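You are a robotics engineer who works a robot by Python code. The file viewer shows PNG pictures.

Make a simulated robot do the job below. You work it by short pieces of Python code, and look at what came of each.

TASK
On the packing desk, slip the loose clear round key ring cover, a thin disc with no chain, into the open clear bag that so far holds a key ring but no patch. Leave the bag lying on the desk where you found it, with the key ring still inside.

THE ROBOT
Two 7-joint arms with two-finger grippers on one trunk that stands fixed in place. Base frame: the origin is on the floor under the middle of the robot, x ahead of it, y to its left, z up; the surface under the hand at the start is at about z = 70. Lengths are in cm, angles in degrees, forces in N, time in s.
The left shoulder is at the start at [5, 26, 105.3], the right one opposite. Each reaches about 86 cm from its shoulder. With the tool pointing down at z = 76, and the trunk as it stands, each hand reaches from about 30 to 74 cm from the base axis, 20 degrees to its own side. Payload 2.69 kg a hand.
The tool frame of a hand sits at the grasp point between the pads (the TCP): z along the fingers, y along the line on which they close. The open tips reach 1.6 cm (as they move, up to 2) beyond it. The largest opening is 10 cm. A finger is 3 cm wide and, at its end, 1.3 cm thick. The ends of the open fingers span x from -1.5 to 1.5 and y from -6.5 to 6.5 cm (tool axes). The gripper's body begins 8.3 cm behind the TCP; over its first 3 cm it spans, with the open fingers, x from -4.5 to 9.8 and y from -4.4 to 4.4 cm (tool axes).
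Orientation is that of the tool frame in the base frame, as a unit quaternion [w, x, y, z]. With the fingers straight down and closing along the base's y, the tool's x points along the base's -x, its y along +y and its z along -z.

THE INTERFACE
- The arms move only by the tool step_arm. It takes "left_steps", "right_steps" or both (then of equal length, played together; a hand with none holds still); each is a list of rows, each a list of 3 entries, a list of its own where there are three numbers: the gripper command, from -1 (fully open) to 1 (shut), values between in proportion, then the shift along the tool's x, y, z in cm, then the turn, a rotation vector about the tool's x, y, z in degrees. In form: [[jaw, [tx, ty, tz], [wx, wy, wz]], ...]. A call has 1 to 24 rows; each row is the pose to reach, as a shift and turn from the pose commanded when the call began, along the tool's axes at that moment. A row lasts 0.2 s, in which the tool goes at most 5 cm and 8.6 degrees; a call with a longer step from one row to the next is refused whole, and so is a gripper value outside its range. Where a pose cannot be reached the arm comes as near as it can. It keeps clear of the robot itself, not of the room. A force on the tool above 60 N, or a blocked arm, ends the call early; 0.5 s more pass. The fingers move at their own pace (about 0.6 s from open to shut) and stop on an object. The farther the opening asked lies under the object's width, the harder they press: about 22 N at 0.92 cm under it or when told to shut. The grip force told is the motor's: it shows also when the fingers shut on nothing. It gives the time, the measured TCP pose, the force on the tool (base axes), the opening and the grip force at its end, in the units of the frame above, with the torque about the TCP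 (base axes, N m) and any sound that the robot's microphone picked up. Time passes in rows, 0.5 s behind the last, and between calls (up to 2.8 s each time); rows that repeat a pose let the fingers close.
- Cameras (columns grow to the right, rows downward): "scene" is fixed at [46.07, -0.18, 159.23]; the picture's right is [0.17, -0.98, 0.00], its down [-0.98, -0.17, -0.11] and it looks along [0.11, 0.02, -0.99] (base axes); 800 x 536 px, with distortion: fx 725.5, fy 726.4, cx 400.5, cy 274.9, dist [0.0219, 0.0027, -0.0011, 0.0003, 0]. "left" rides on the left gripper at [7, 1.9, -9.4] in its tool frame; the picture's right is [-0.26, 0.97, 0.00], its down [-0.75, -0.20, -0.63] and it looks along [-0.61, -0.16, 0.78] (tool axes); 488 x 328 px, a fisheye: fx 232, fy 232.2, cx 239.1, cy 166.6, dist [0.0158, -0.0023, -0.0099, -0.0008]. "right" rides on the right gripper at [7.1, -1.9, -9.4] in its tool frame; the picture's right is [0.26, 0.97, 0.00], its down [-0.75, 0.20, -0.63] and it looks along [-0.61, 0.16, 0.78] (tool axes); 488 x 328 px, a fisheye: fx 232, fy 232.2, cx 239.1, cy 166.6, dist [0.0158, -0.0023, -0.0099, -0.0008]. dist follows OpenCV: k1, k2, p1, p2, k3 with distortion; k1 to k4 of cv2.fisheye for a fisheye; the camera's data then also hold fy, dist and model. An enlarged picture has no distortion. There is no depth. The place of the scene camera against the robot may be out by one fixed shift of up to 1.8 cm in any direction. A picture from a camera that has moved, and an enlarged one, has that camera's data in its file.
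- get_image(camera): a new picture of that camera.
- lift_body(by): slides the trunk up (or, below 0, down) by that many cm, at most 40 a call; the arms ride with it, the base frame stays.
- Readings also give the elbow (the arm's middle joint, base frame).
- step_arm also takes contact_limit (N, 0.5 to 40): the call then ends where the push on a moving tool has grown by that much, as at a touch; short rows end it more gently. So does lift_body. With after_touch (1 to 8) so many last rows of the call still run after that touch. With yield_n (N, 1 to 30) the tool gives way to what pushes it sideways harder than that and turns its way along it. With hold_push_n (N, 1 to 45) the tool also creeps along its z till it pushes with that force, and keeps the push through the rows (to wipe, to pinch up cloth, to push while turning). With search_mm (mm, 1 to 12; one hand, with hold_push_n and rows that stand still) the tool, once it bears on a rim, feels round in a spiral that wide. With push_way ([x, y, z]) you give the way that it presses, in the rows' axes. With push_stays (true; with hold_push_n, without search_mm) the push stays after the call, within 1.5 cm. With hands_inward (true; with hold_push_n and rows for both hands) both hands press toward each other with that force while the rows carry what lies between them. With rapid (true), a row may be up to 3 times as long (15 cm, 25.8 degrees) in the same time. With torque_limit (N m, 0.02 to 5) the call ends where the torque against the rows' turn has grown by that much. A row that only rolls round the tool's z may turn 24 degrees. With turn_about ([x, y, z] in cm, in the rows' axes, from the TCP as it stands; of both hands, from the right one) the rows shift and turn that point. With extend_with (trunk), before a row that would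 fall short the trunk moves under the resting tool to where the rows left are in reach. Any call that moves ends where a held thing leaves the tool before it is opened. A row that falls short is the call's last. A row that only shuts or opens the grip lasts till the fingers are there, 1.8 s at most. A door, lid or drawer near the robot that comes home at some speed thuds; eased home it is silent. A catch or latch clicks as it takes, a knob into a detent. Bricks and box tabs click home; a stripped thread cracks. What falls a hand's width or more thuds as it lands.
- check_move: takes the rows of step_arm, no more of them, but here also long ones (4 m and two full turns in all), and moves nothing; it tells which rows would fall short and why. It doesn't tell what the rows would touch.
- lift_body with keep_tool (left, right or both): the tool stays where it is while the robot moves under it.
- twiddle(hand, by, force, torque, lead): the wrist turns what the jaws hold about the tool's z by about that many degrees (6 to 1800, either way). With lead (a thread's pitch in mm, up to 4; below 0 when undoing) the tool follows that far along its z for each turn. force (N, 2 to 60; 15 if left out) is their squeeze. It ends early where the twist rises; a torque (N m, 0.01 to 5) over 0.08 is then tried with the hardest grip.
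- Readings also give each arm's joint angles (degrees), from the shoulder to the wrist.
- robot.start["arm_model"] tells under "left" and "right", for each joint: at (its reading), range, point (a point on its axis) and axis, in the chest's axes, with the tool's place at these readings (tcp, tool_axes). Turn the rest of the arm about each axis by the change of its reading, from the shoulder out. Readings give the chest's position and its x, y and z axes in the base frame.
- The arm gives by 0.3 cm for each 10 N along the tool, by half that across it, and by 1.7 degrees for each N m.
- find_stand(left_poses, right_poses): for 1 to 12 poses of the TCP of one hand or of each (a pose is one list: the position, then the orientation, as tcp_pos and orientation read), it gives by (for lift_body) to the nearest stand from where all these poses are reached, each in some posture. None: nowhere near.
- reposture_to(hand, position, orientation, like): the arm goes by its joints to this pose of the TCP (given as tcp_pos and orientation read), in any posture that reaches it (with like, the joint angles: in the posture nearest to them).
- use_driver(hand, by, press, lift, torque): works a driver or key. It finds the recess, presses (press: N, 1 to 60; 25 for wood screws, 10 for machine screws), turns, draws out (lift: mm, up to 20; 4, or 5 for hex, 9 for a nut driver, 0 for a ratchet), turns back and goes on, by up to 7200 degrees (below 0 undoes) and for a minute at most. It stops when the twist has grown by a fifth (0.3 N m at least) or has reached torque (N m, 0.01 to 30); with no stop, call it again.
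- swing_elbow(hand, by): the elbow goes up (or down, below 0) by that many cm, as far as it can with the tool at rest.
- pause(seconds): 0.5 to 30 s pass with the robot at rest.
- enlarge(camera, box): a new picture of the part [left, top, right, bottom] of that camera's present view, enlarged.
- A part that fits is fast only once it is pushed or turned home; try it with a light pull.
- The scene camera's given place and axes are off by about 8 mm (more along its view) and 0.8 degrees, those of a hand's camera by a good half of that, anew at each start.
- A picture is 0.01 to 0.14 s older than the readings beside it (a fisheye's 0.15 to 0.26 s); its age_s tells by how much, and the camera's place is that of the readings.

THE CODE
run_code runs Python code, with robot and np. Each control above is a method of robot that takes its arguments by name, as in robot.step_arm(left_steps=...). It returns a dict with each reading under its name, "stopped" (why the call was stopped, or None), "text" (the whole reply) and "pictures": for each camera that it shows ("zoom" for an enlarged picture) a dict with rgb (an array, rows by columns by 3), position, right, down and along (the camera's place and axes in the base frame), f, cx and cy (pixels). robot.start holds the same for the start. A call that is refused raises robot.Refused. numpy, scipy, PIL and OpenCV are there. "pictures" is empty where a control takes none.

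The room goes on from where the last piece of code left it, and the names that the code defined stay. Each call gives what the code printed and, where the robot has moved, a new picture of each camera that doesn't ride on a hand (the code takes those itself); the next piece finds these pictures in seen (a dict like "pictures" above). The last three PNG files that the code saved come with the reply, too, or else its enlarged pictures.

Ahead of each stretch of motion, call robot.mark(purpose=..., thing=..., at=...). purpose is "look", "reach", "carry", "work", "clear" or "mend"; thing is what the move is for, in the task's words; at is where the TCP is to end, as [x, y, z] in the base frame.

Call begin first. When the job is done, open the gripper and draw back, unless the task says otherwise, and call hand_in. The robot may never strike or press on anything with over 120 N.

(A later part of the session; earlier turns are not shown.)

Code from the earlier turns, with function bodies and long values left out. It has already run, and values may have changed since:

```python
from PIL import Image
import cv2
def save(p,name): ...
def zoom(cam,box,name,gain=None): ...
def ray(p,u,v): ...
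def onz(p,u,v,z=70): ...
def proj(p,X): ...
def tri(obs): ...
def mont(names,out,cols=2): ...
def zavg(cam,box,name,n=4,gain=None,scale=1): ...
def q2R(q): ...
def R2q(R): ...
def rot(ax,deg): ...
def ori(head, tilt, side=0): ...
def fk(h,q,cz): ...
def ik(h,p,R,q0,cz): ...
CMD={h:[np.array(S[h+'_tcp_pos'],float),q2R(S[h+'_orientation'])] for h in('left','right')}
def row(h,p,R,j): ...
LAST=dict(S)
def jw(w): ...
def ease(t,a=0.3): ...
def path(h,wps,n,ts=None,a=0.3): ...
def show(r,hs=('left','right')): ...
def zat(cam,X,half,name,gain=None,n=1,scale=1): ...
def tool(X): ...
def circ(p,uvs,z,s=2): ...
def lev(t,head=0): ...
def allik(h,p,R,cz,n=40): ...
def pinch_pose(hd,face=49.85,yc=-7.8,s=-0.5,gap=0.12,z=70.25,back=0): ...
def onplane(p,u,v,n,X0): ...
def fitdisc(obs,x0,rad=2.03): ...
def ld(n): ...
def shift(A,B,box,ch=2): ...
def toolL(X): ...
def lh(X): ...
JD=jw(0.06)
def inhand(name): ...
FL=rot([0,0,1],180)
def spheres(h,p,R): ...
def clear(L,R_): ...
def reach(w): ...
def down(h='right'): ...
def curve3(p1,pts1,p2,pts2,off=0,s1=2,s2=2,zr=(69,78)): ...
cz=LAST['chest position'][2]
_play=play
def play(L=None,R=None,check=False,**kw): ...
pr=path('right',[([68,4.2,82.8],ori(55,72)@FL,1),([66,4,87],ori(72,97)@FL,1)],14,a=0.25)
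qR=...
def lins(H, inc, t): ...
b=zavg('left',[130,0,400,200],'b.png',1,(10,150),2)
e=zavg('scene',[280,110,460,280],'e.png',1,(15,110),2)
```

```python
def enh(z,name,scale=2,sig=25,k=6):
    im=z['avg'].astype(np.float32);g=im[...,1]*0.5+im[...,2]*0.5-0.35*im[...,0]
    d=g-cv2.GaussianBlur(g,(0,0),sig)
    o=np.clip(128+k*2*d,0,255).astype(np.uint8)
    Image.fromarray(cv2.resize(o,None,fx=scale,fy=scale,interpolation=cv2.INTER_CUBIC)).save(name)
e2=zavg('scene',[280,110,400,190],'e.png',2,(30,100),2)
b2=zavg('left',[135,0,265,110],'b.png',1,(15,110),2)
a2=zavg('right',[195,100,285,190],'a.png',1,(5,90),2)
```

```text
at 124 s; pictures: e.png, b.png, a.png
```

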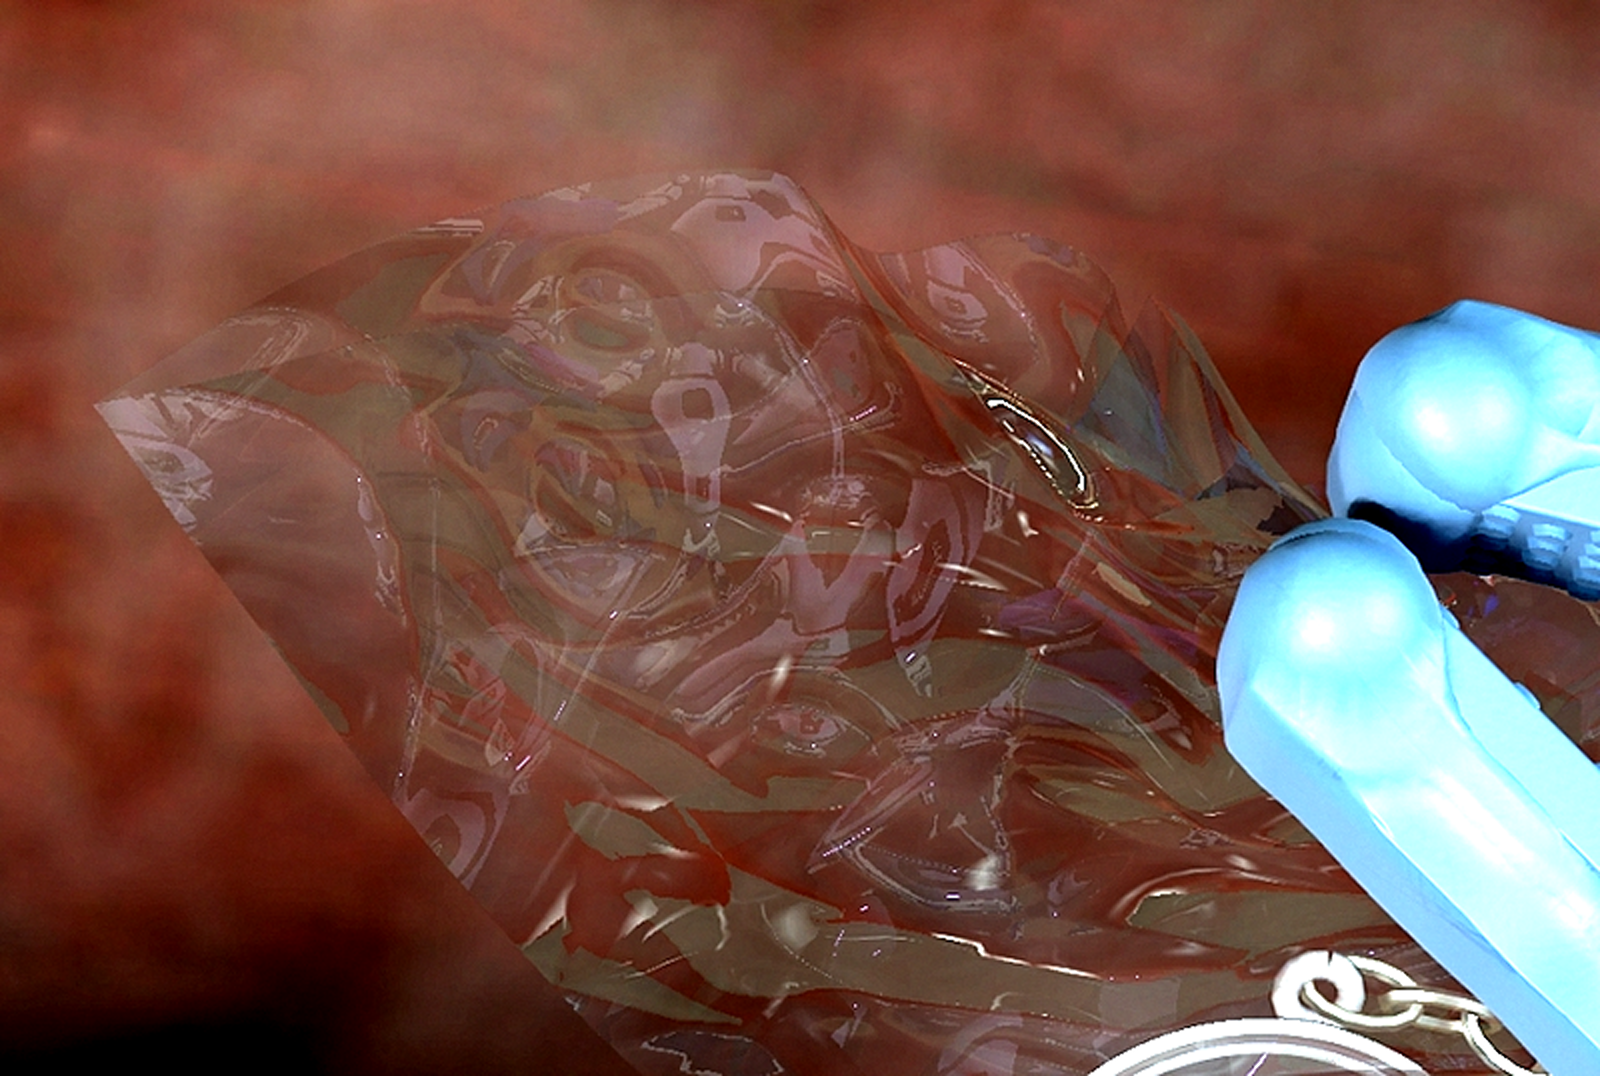

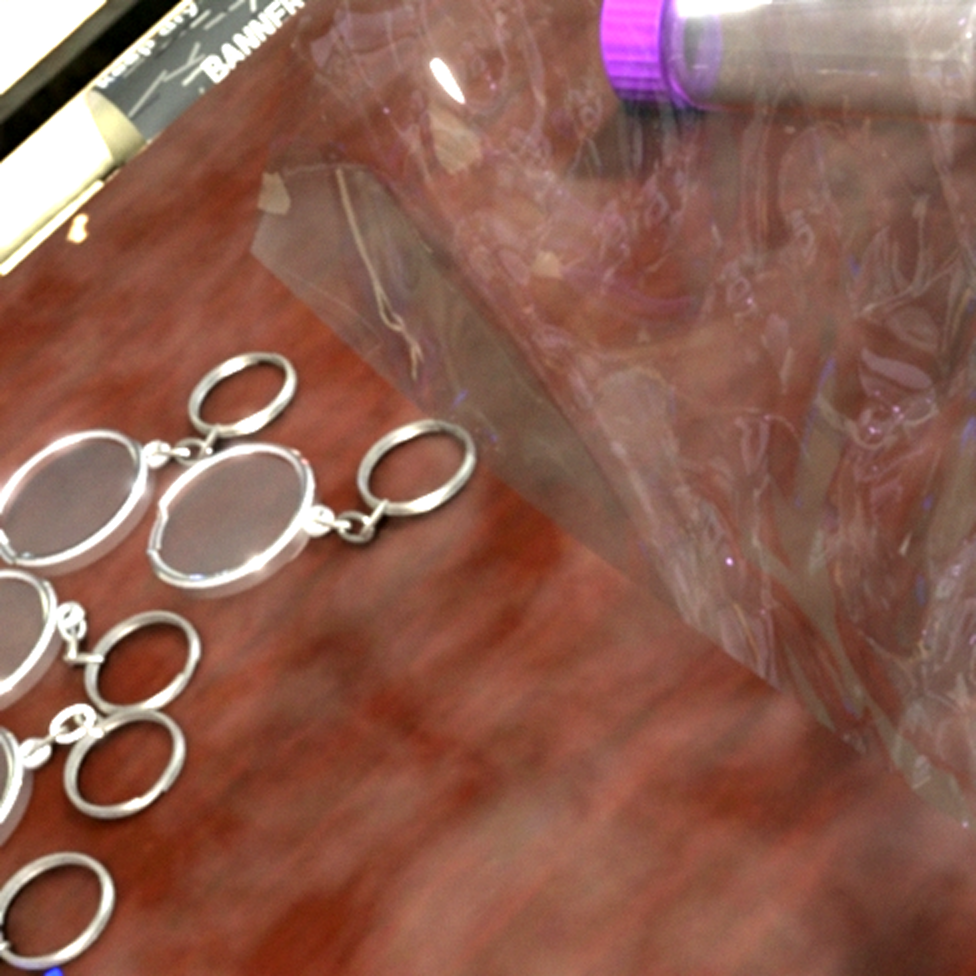

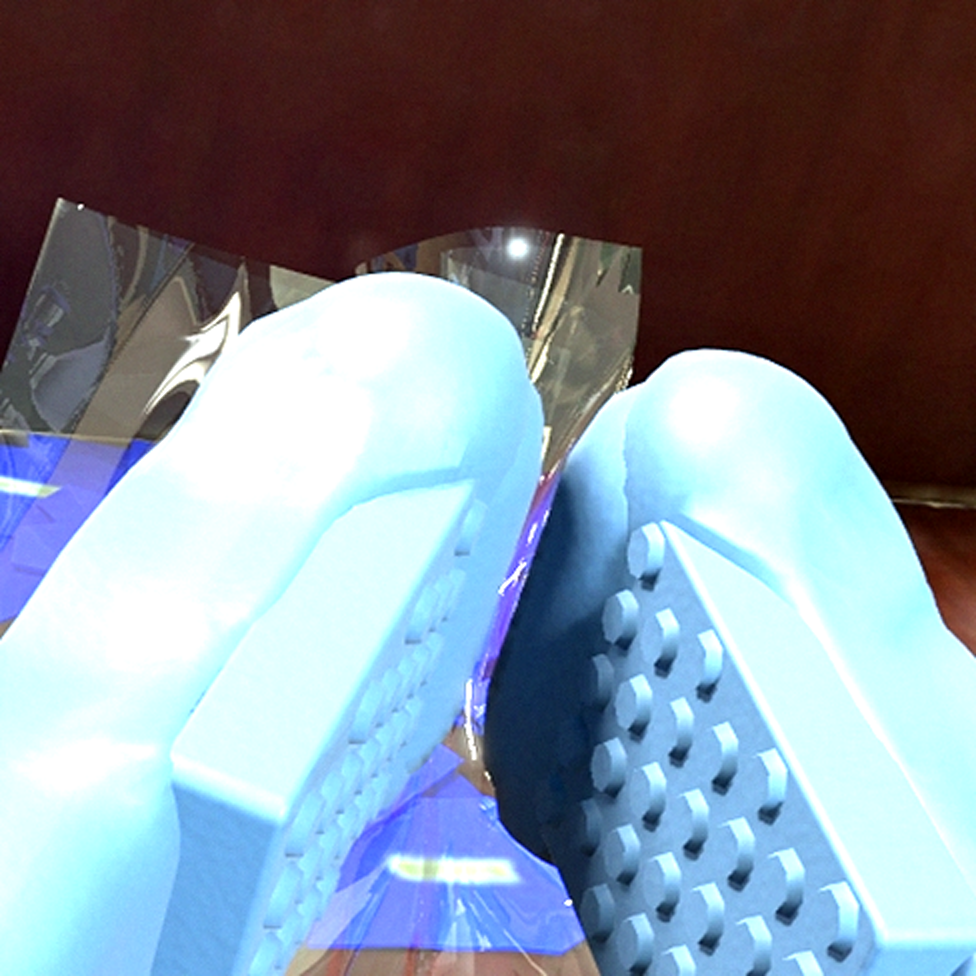

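```python
enh(e2,'m1.png',2,60,4)
enh(b2,'m2.png',2,40,4)
pT=np.array(LAST['right_tcp_pos']);RT=q2R(LAST['right_orientation'])
print('corner',tri([(e2,95/2,403/2),(b2,250/2,252/2),(a2,58/2,197/2)]),tri([(e2,95/2,403/2),(b2,250/2,252/2)]),tri([(e2,95/2,403/2),(a2,58/2,197/2)]),tri([(b2,250/2,252/2),(a2,58/2,197/2)]))
print('NL',tri([(e,755/2,800/2),(b,565/2,600/2)]))
print('NR',tri([(e,1365/2,475/2),(b,572/2,322/2)]))
print('kr',tri([(e,823/2,592/2),(b,505/2,512/2)]))
print('lower lip knee',tri([(e2,780/2,170/2),(a2,520/2,228/2)]),'right corner',tri([(e2,1153/2,295/2),(a2,642/2,247/2)]))
print('ball',tri([(e2,1340/2,620/2),(a2,420/2,400/2)]),pT+RT@[0.85,-0.7,0.9])
b3=zavg('left',[140,0,230,60],'b.png',2,(25,100),2)
```

```text
corner (array([66.44, 15.19, 84.95]), array([0.32, 0.3 , 0.09])) (array([66.31, 15.22, 85.07]), array([0.3, 0.3])) (array([66.59, 15.55, 84.75]), array([0.03, 0.03])) (array([66.42, 14.91, 84.94]), array([0.07, 0.07]))
NL (array([59.84,  6.94, 70.46]), array([0.21, 0.21]))
NR (array([67.81, -3.67, 72.51]), array([0.17, 0.17]))
kr (array([63.68,  6.15, 72.42]), array([0.28, 0.28]))
lower lip knee (array([68.62, 10.24, 87.04]), array([0.03, 0.03])) right corner (array([67.82,  7.1 , 88.23]), array([0.02, 0.02]))
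ball (array([65.73,  5.26, 87.99]), array([0.1, 0.1])) [65.58  4.99 88.  ]
at 124 s; pictures: m1.png, m2.png, b.png
```

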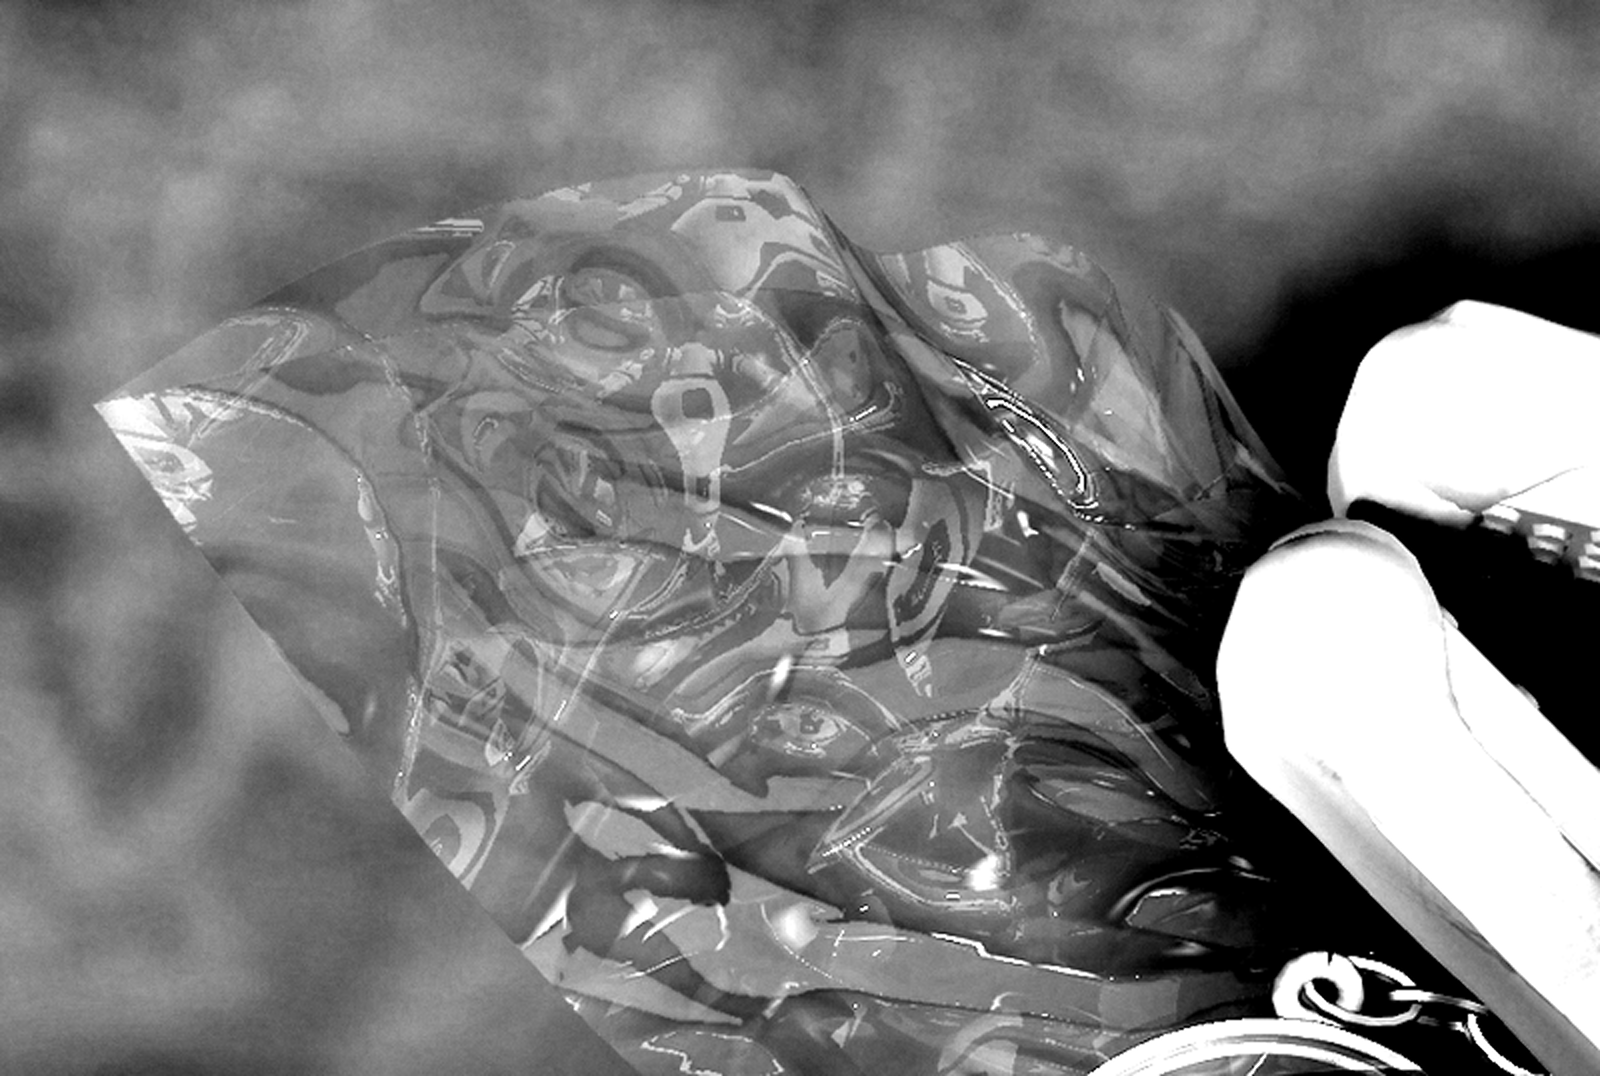

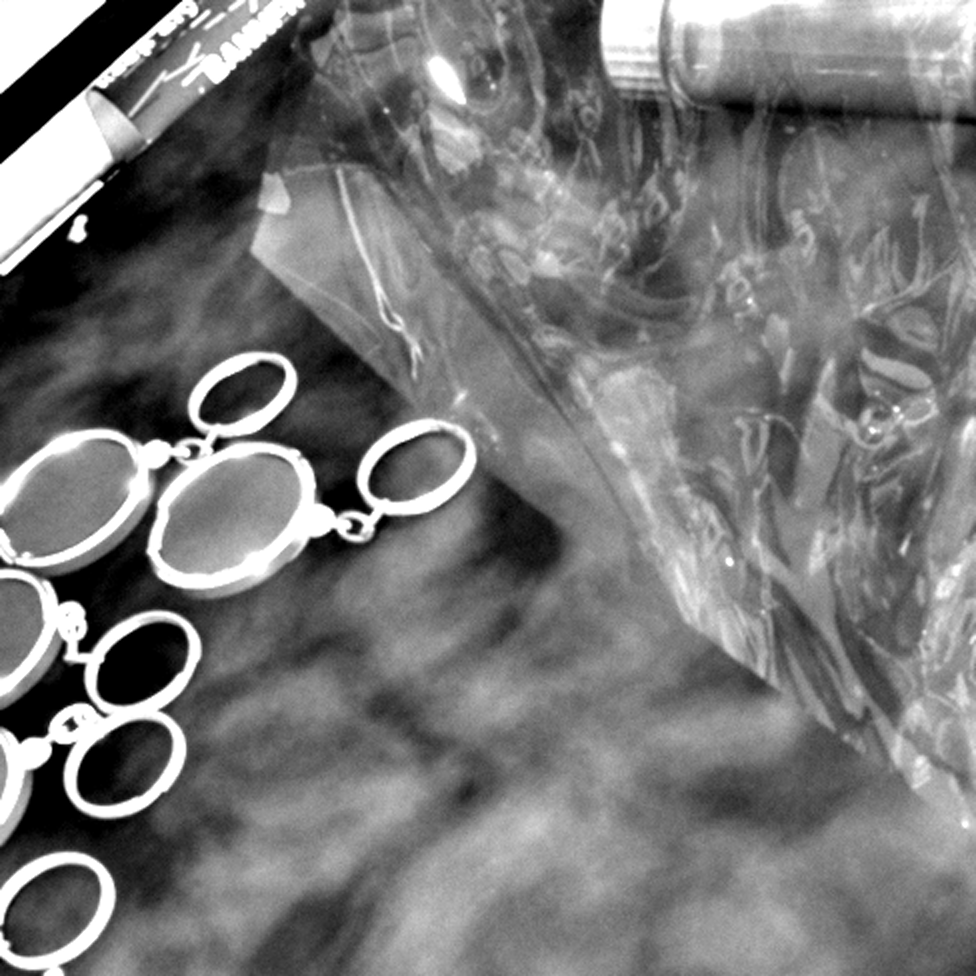

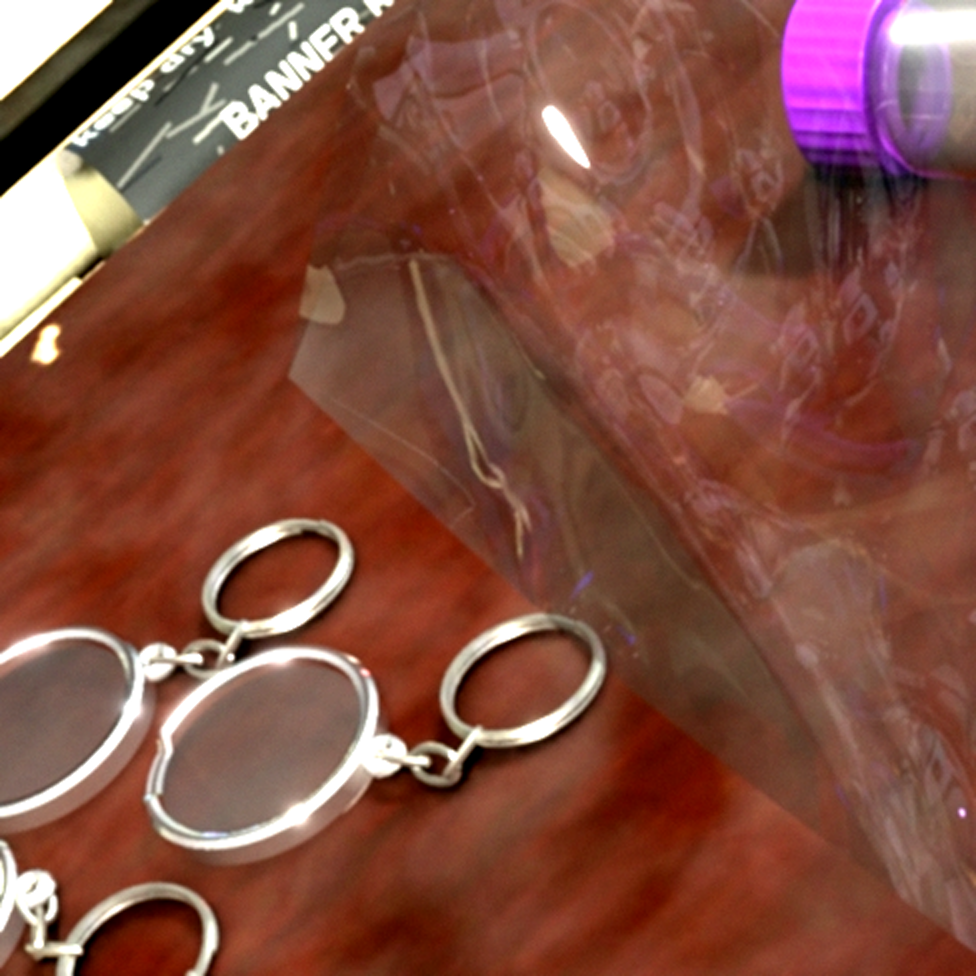

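```python
def frame(z,n):
    z=np.array(z,float);z/=np.linalg.norm(z);y=np.array(n,float);y=y-(y@z)*z;y/=np.linalg.norm(y);return np.c_[np.cross(y,z),y,z]
pR0,RR0=CMD['right'][0].copy(),CMD['right'][1].copy()
RI=frame([0.02,-0.62,-0.78],[-0.93,-0.33,0.2]);print(RI)
pr=[(pR0,RR0,1)]*2+path('right',[(pR0+[-4.8,-1.5,0.5],rot([0,0,1],4)@RR0,1)],13)
pl=path('left',[([57.3,19.5,88],ori(-55,50)@FL,JD),([62,15.3,92.8],RI,JD)],15)
print(np.array(clear(pl,pr)))
q=np.array(LAST['left_joint angles'])
for p,R,j in pl[2::3]+[(np.array([62,11,87.5]),RI,JD)]:
    q,er=ik('left',p,R,q,cz);print(p,q.round(0),round(er,2),fk('left',q,cz)[2][[3,5]].round(0).tolist())
play(L=pl+[(np.array([62,11,87.5]),RI,JD)],R=pr+[pr[-1]],check=True)
```

```text
[[ 0.38 -0.92  0.02]
 [-0.72 -0.31 -0.62]
 [ 0.58  0.22 -0.78]]
[12.9 12.8 12.8 12.7 12.5 12.4 12.3 12.  11.5 10.8 10.1  9.4  9.   8.8
  8.7]
[57.02 19.   82.81] [ 29.  24.  -9. 112.  52. -78. 167.] 0.0 [[21.0, 39.0, 73.0], [44.0, 31.0, 94.0]]
[57.21 19.49 87.06] [ 41.  26. -10. 105.  63. -90. 161.] 0.0 [[26.0, 40.0, 77.0], [47.0, 32.0, 100.0]]
[58.24 18.83 90.22] [  54.   24.  -14.   92.   70. -101.  157.] 0.0 [[31.0, 39.0, 82.0], [52.0, 32.0, 105.0]]
[60.83 16.47 92.32] [  67.   17.  -19.   72.   72. -109.  151.] 0.0 [[35.0, 35.0, 88.0], [59.0, 29.0, 108.0]]
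[62.  15.3 92.8] [  72.   15.  -21.   63.   72. -111.  148.] 0.0 [[36.0, 34.0, 90.0], [62.0, 28.0, 109.0]]
[62.  11.  87.5] [  66.   12.  -24.   65.   69. -105.  148.] 0.0 [[35.0, 32.0, 87.0], [62.0, 24.0, 104.0]]
every row is in reach
at 124 s; pictures: scene
```

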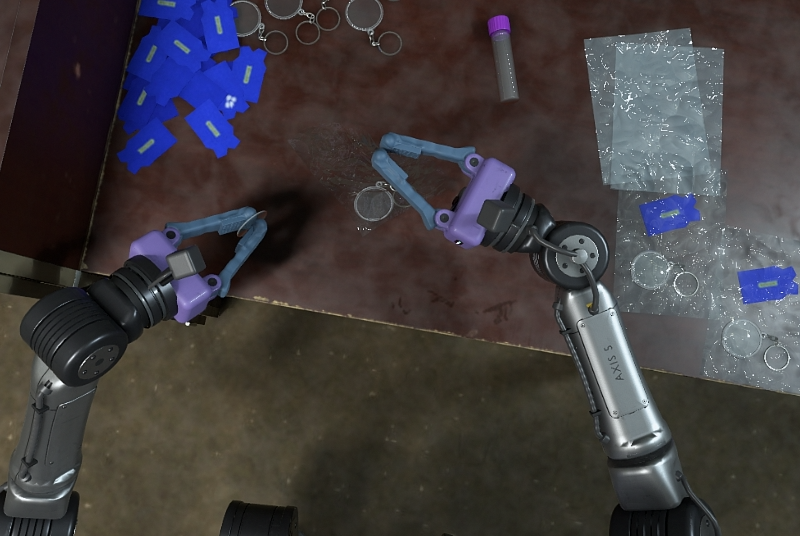

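```python
pr=[(pR0,RR0,1)]*2+path('right',[(pR0+[-4.6,-1.4,0.3],rot([0.3,-0.95,0],14)@RR0,1)],13)
pl=path('left',[([57.3,19.5,88.5],ori(-55,50)@FL,JD),([62.3,15.3,93],RI,JD)],15)
print(min(clear(pl,pr)))
if play(L=pl,R=pr,check=True).startswith('every'):
    robot.mark(purpose='carry',thing='clear round key ring cover',at=[62.5,11,88])
    r=play(L=pl,R=pr)
    a=zavg('right',[150,40,310,200],'a.png',1,(5,120),2)
    b=zavg('left',[150,10,330,190],'b.png',1,(10,130),2)
    e=zavg('scene',[280,130,440,240],'e.png',1,(20,110),2)
```

```text
8.7
every row is in reach
t 127.7 stopped None
left [62.41, 15.12, 92.95] cmd [62.3 15.3 93. ] dR [ 0.23 -0.01 -0.13] F [-0.5, 0.1, 0.4] T [0.02, 0.02, 0.0] w 0.14 gf 17.9 q [74.8, 17.8, -29.2, 61.0, 79.0, -106.3, 148.1]
right [61.45, 2.56, 87.21] cmd [61.4  2.6 87.3] dR [-0.    0.04 -0.08] F [0.0, 0.5, -0.1] T [0.02, 0.01, 0.0] w 0.13 gf 22.0 q [43.0, 11.4, -35.5, 73.7, -51.5, 42.3, -96.5]
  > left joints allow a turn about the tool's z of: [320.0, -20.0]
  > right joints allow a turn about the tool's z of: [330.0, -80.0]
at 129 s; pictures: scene, a.png, b.png, e.png
```

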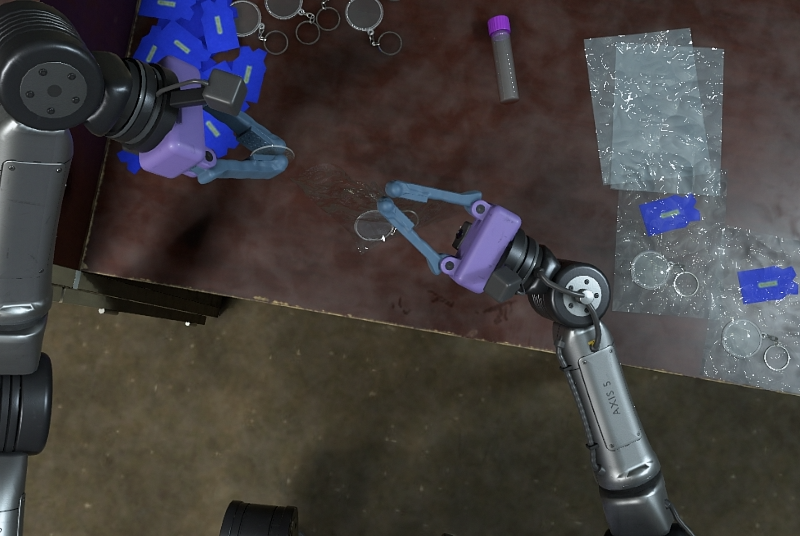

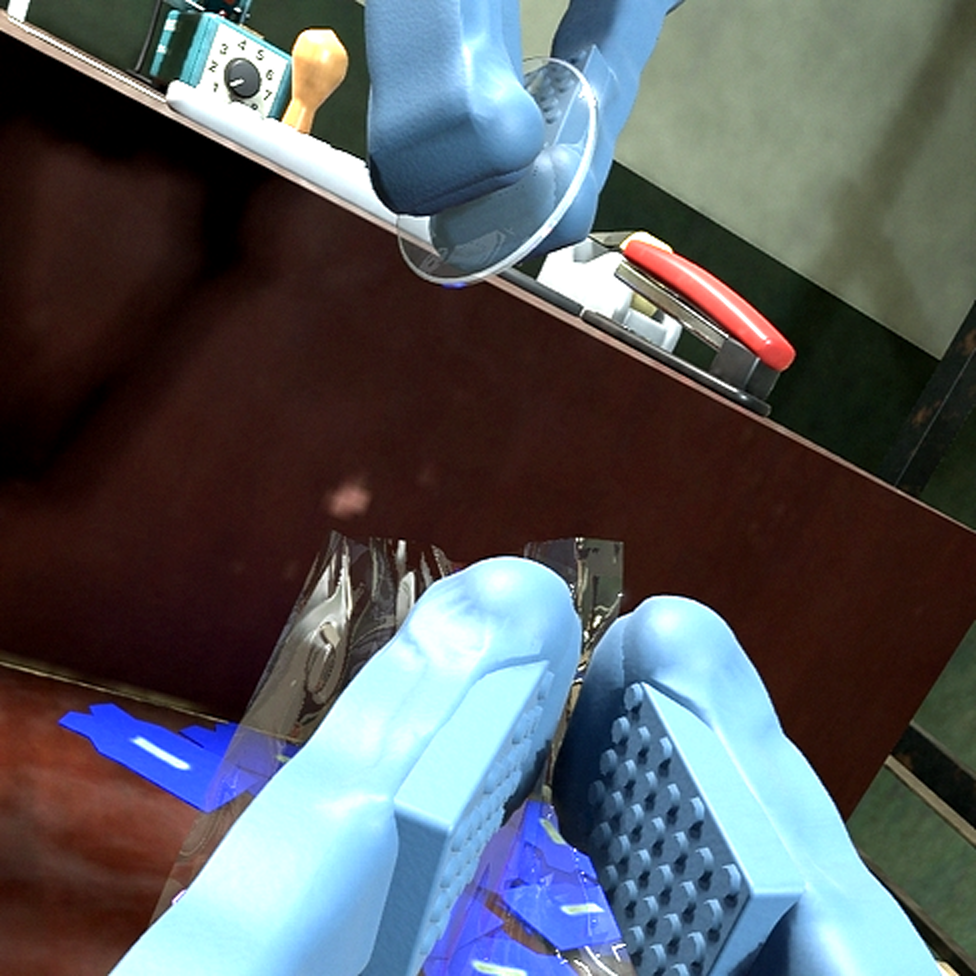

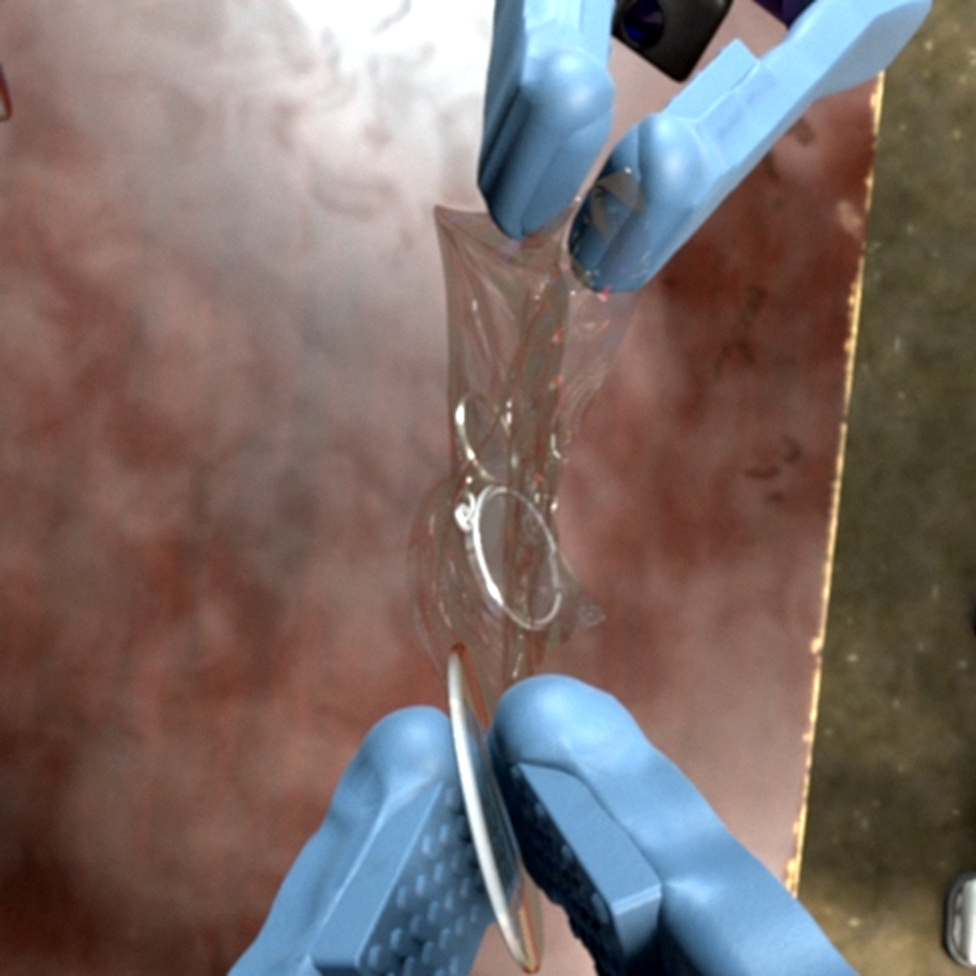

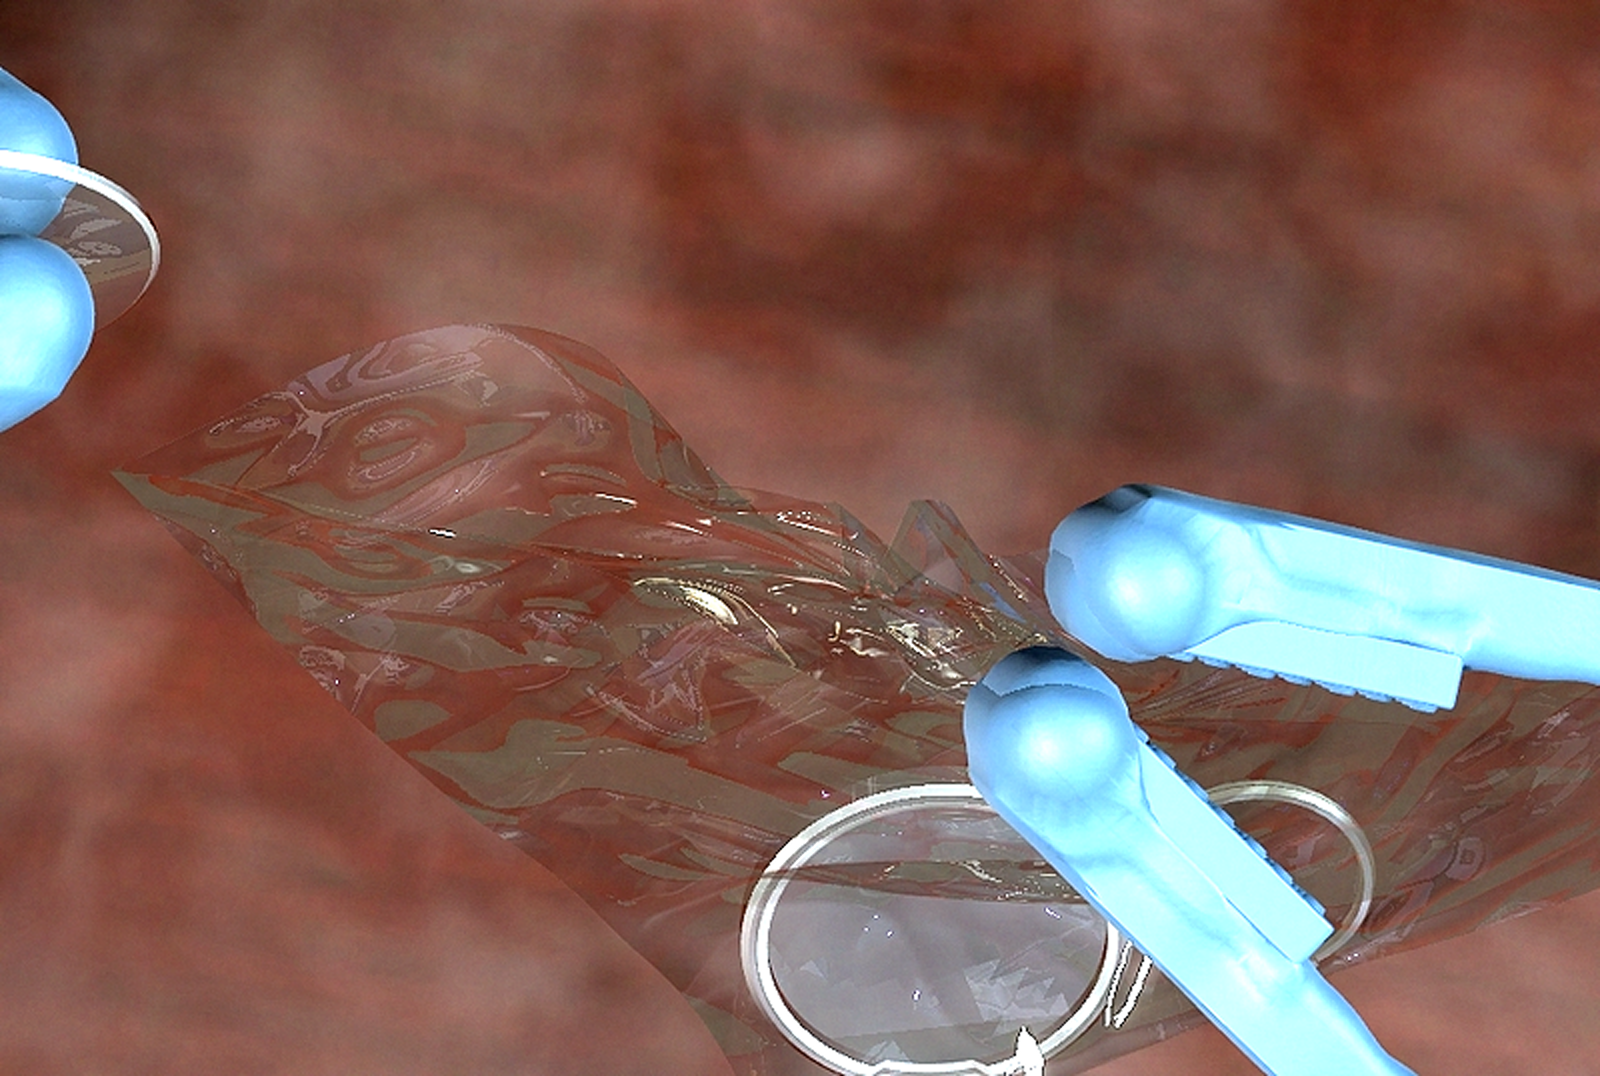

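```python
b2=zavg('left',[200,55,290,150],'b.png',3,(40,115),2)
e2=zavg('scene',[270,135,380,210],'e.png',3,(30,90),2)
enh(e2,'m1.png',2,60,5)
pTL=np.array(LAST['left_tcp_pos']);RTL=q2R(LAST['left_orientation'])
print('corner',tri([(e,110/2,472/2),(a,332/2,532/2)]))
print('right corner',tri([(e,920/2,500/2),(a,622/2,542/2)]),tri([(e,920/2,500/2),(b,436/2,207/2)]),tri([(a,622/2,542/2),(b,436/2,207/2)]))
print('kr eye',tri([(b,515/2,557/2),(e,935/2,935/2)]))
print('disc by cams',[toolL(onplane(a,u/2,v/2,RTL[:,1],pTL)) for u,v in[(398,225),(450,288),(560,215),(599,110),(545,56)]])
print('disc scene',[toolL(onplane(e,u/2,v/2,RTL[:,1],pTL)) for u,v in[(0,160),(100,185),(158,255),(100,330)]])
print('left ball',tri([(e,15/2,320/2),(a,500/2,130/2)]),pTL+RTL@[0.85,0.72,0.9])
```

```text
corner (array([62.4 , 14.29, 85.81]), array([0.09, 0.09]))
right corner (array([62.75,  5.53, 89.13]), array([0.06, 0.06])) (array([63.41,  5.44, 88.82]), array([0.64, 0.64])) (array([63.56,  5.8 , 89.22]), array([0.53, 0.53]))
kr eye (array([61.2 ,  5.76, 72.76]), array([0.02, 0.02]))
disc by cams [array([-1.5 , -0.  ,  1.35]), array([-0.08,  0.  ,  2.99]), array([ 2.  , -0.  ,  2.35]), array([2.52, 0.  , 0.68]), array([ 1.31, -0.  , -0.84])]
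disc scene [array([ 1.91, -0.  , -0.67]), array([2.14, 0.  , 0.39]), array([1.52, 0.  , 1.74]), array([0.11, 0.  , 2.31])]
left ball (array([62.22, 14.01, 92.98]), array([0.2, 0.2])) [62.08 13.73 92.89]
at 129 s; pictures: b.png, e.png, m1.png
```

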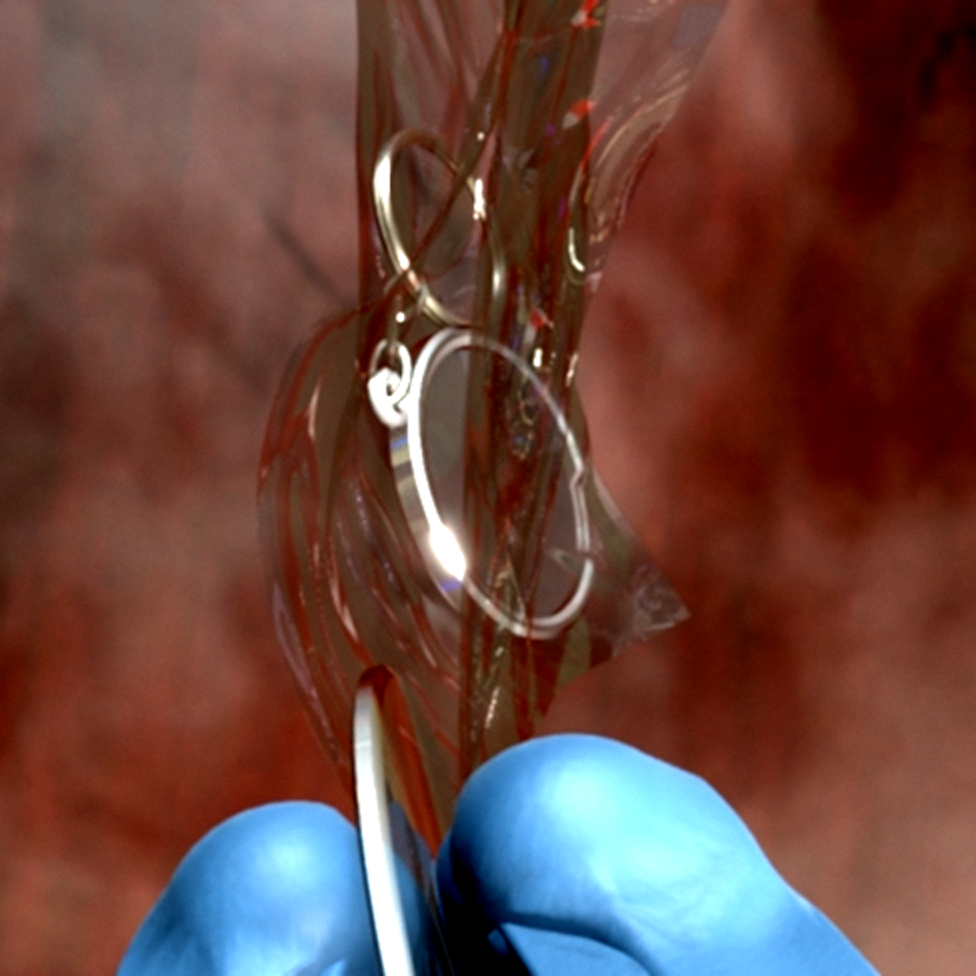

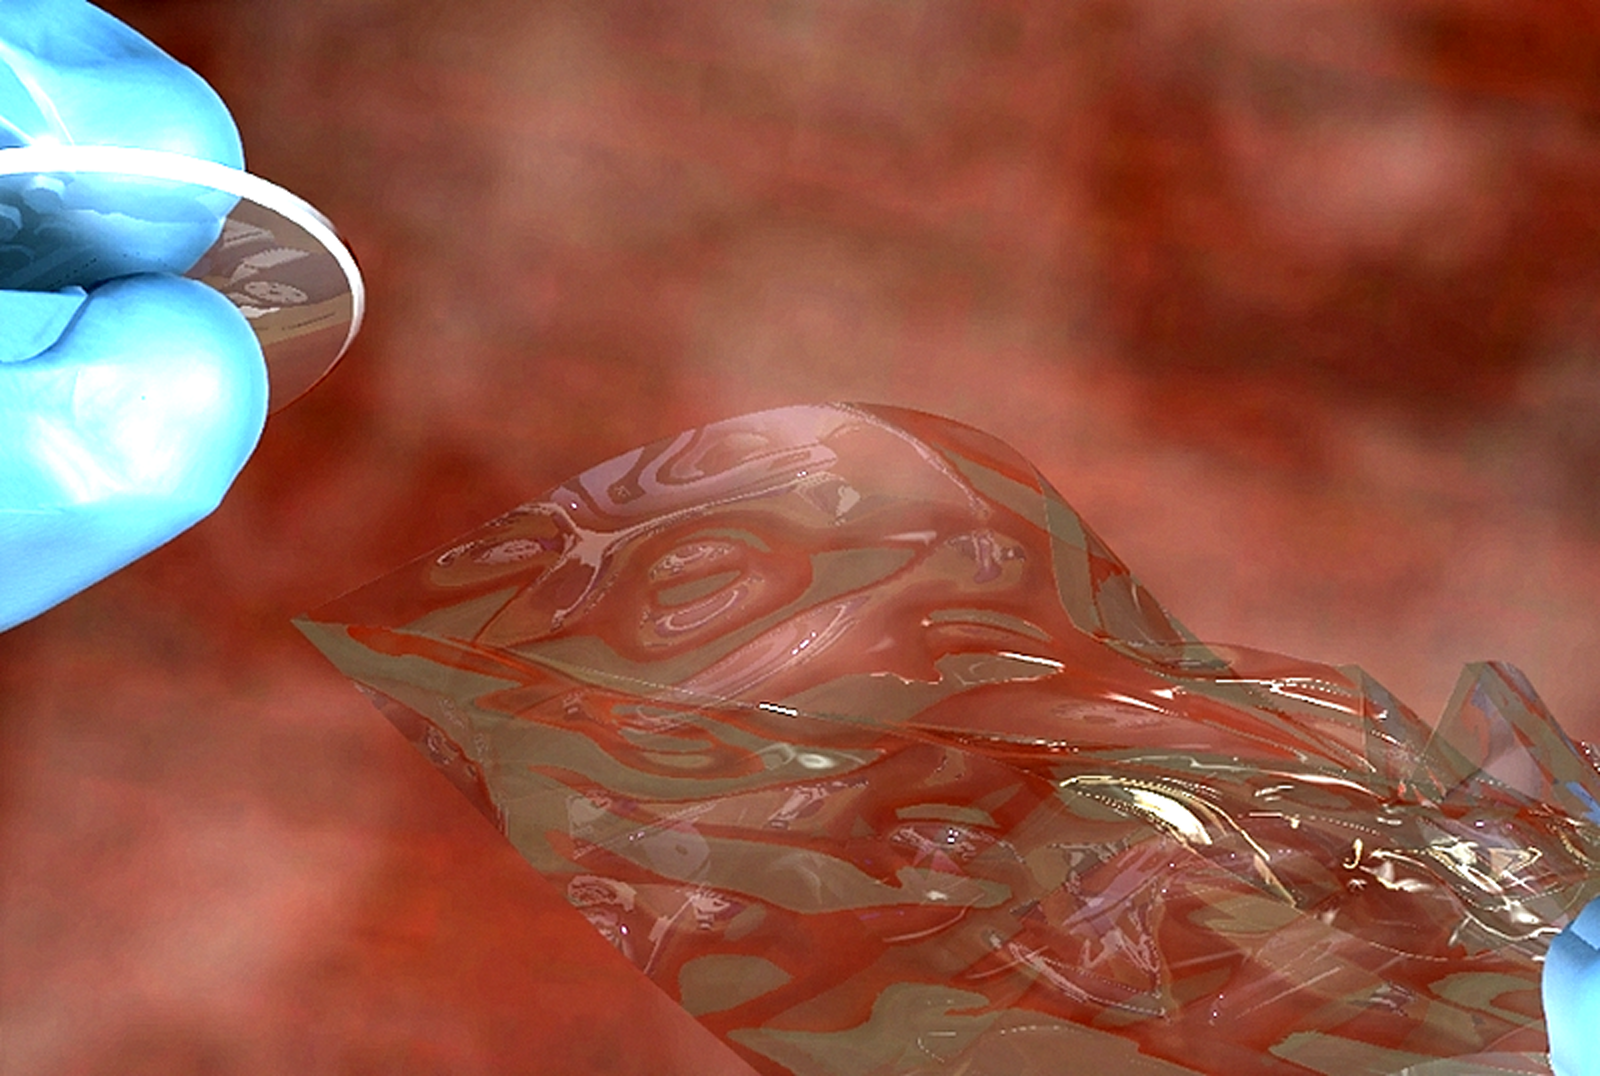

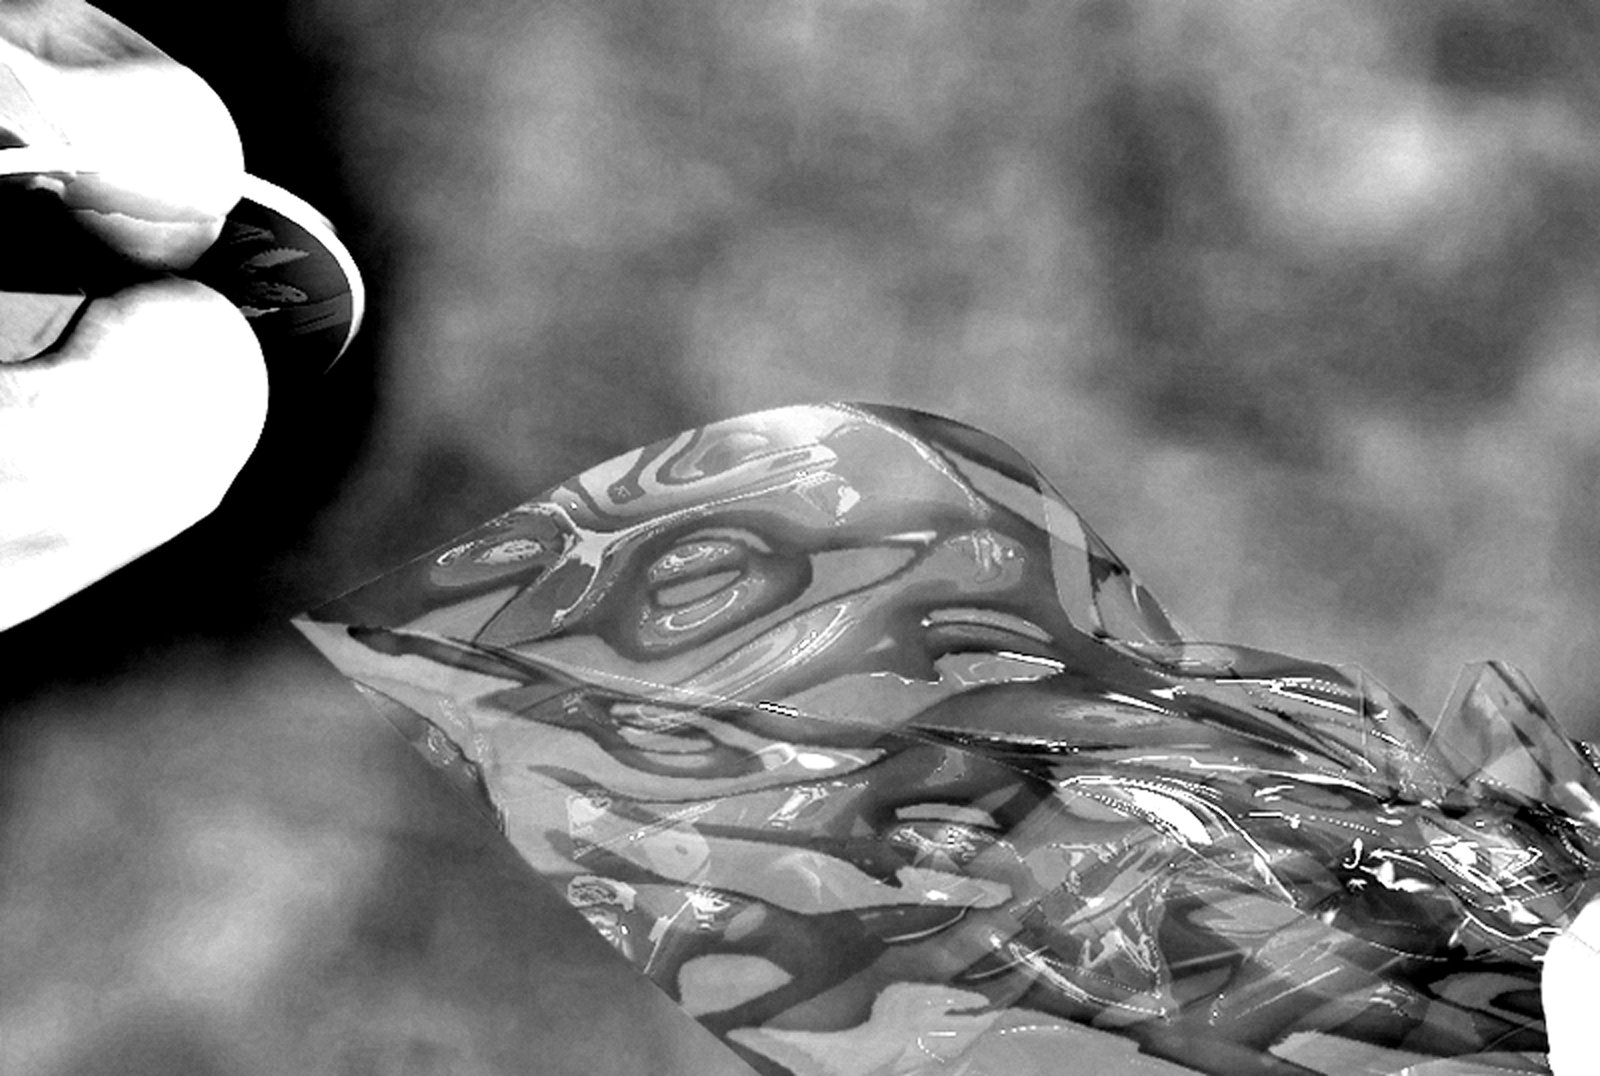

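```python
bias=np.array([62.22,14.01,92.98])-np.array([62.08,13.73,92.89])
def lipz(p,u,v,off=0):
    zz=87
    for _ in range(8):
        X=onz(p,u/2,v/2,zz)-off;zz=85.75+(14.1-X[1])*0.38
    return X
near=np.array([lipz(e2,u,v,bias) for u,v in[(290,620),(560,668),(780,710),(1000,745),(1200,770)]]);far=np.array([lipz(e2,u,v,bias) for u,v in[(450,543),(600,465),(830,403),(1030,460),(1190,645),(1360,665)]])
print(near);print(far)
lb=0.25*RTL[:,1]
print('left cam far',np.array([lipz(b2,u,v,lb) for u,v in[(350,810),(280,640),(258,500),(300,350),(400,275),(470,150)]]))
print('left cam near',np.array([lipz(b2,u,v,lb) for u,v in[(458,790),(460,650),(467,450),(475,300),(500,120)]]))
print('NL',tri([(b2,690/2,615/2),(seen['scene'],360,256)]), onz(b2,690/2,615/2,70.4))
print('left seam',[tri([(e,u/2,v/2),(a,u2/2,v2/2)]) for (u,v),(u2,v2) in [((300,665),(210,810)),((260,620),(210,810)),((350,712),(210,810)),((410,768),(160,910)),((500,835),(160,910))]])
print(b2['position'],RTL)
```

```text
[[62.18 14.04 85.68]
 [61.99 11.93 86.49]
 [61.82 10.23 87.13]
 [61.7   8.58 87.76]
 [61.64  7.11 88.32]]
[[62.84 12.94 86.1 ]
 [63.5  11.92 86.49]
 [64.07 10.3  87.11]
 [63.76  8.75 87.69]
 [62.52  7.35 88.23]
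 [62.48  6.12 88.69]]
left cam far [[63.2  12.81 86.18]
 [63.95 11.52 86.67]
 [64.25 10.48 87.07]
 [64.02  9.36 87.5 ]
 [63.29  8.74 87.73]
 [62.86  7.83 88.08]]
left cam near [[62.29 12.54 86.29]
 [62.43 11.43 86.71]
 [62.58  9.92 87.28]
 [62.67  8.84 87.69]
 [62.65  7.61 88.16]]
NL (array([57.64,  6.86, 70.59]), array([0.08, 0.08])) [57.67  6.76 70.4 ]
left seam [(array([61.77, 12.81, 80.46]), array([0.09, 0.09])), (array([62.13, 13.44, 80.11]), array([0.05, 0.05])), (array([61.39, 12.06, 80.87]), array([0.22, 0.22])), (array([61.16, 11.58, 78.92]), array([0.14, 0.14])), (array([60.57, 10.27, 79.8 ]), array([0.3, 0.3]))]
[ 63.16  15.3  104.91] [[ 0.38 -0.93  0.02]
 [-0.72 -0.31 -0.62]
 [ 0.58  0.22 -0.79]]
at 129 s; pictures: none, as the robot has not moved
```

```python
M=np.array([62.8,10.4,87.05]);din=np.array([-0.1,-0.35,-0.93]);din/=np.linalg.norm(din)
RI=frame([-0.1,-0.5,-0.86],[-1,0,0.1]);DC=np.array([0.48,0,1.03])
def tcp_for(c): return c-RI@DC
pl=path('left',[(tcp_for(M-2.6*din)+[-0.1,0.15,0.03],RI,JD)],8)
print(pl[-1][0],clear(pl[-1:],[(CMD['right'][0],CMD['right'][1])]))
if play(L=pl+[(tcp_for(M),RI,JD)],check=True).startswith('every'):
    r=play(L=pl)
    a=zavg('right',[150,40,310,200],'a.png',1,(5,120),2)
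    b=zavg('left',[175,55,315,195],'b.png',1,(30,130),2)
    e=zavg('scene',[270,135,380,210],'e.png',1,(25,100),2)
```

```text
[63.04 12.39 90.15] [np.float64(5.1)]
every row is in reach
t 131.3 stopped None
left [63.26, 12.3, 90.18] cmd [63.04 12.39 90.15] dR [ 0.14  0.   -0.15] F [0.0, 0.1, 0.3] T [-0.01, 0.02, 0.0] w 0.14 gf 17.7 q [80.3, 10.9, -36.6, 47.4, 75.8, -109.2, 124.1]
  > left joints allow a turn about the tool's z of: [290.0, -50.0]
at 131 s; pictures: scene, a.png, b.png, e.png
```

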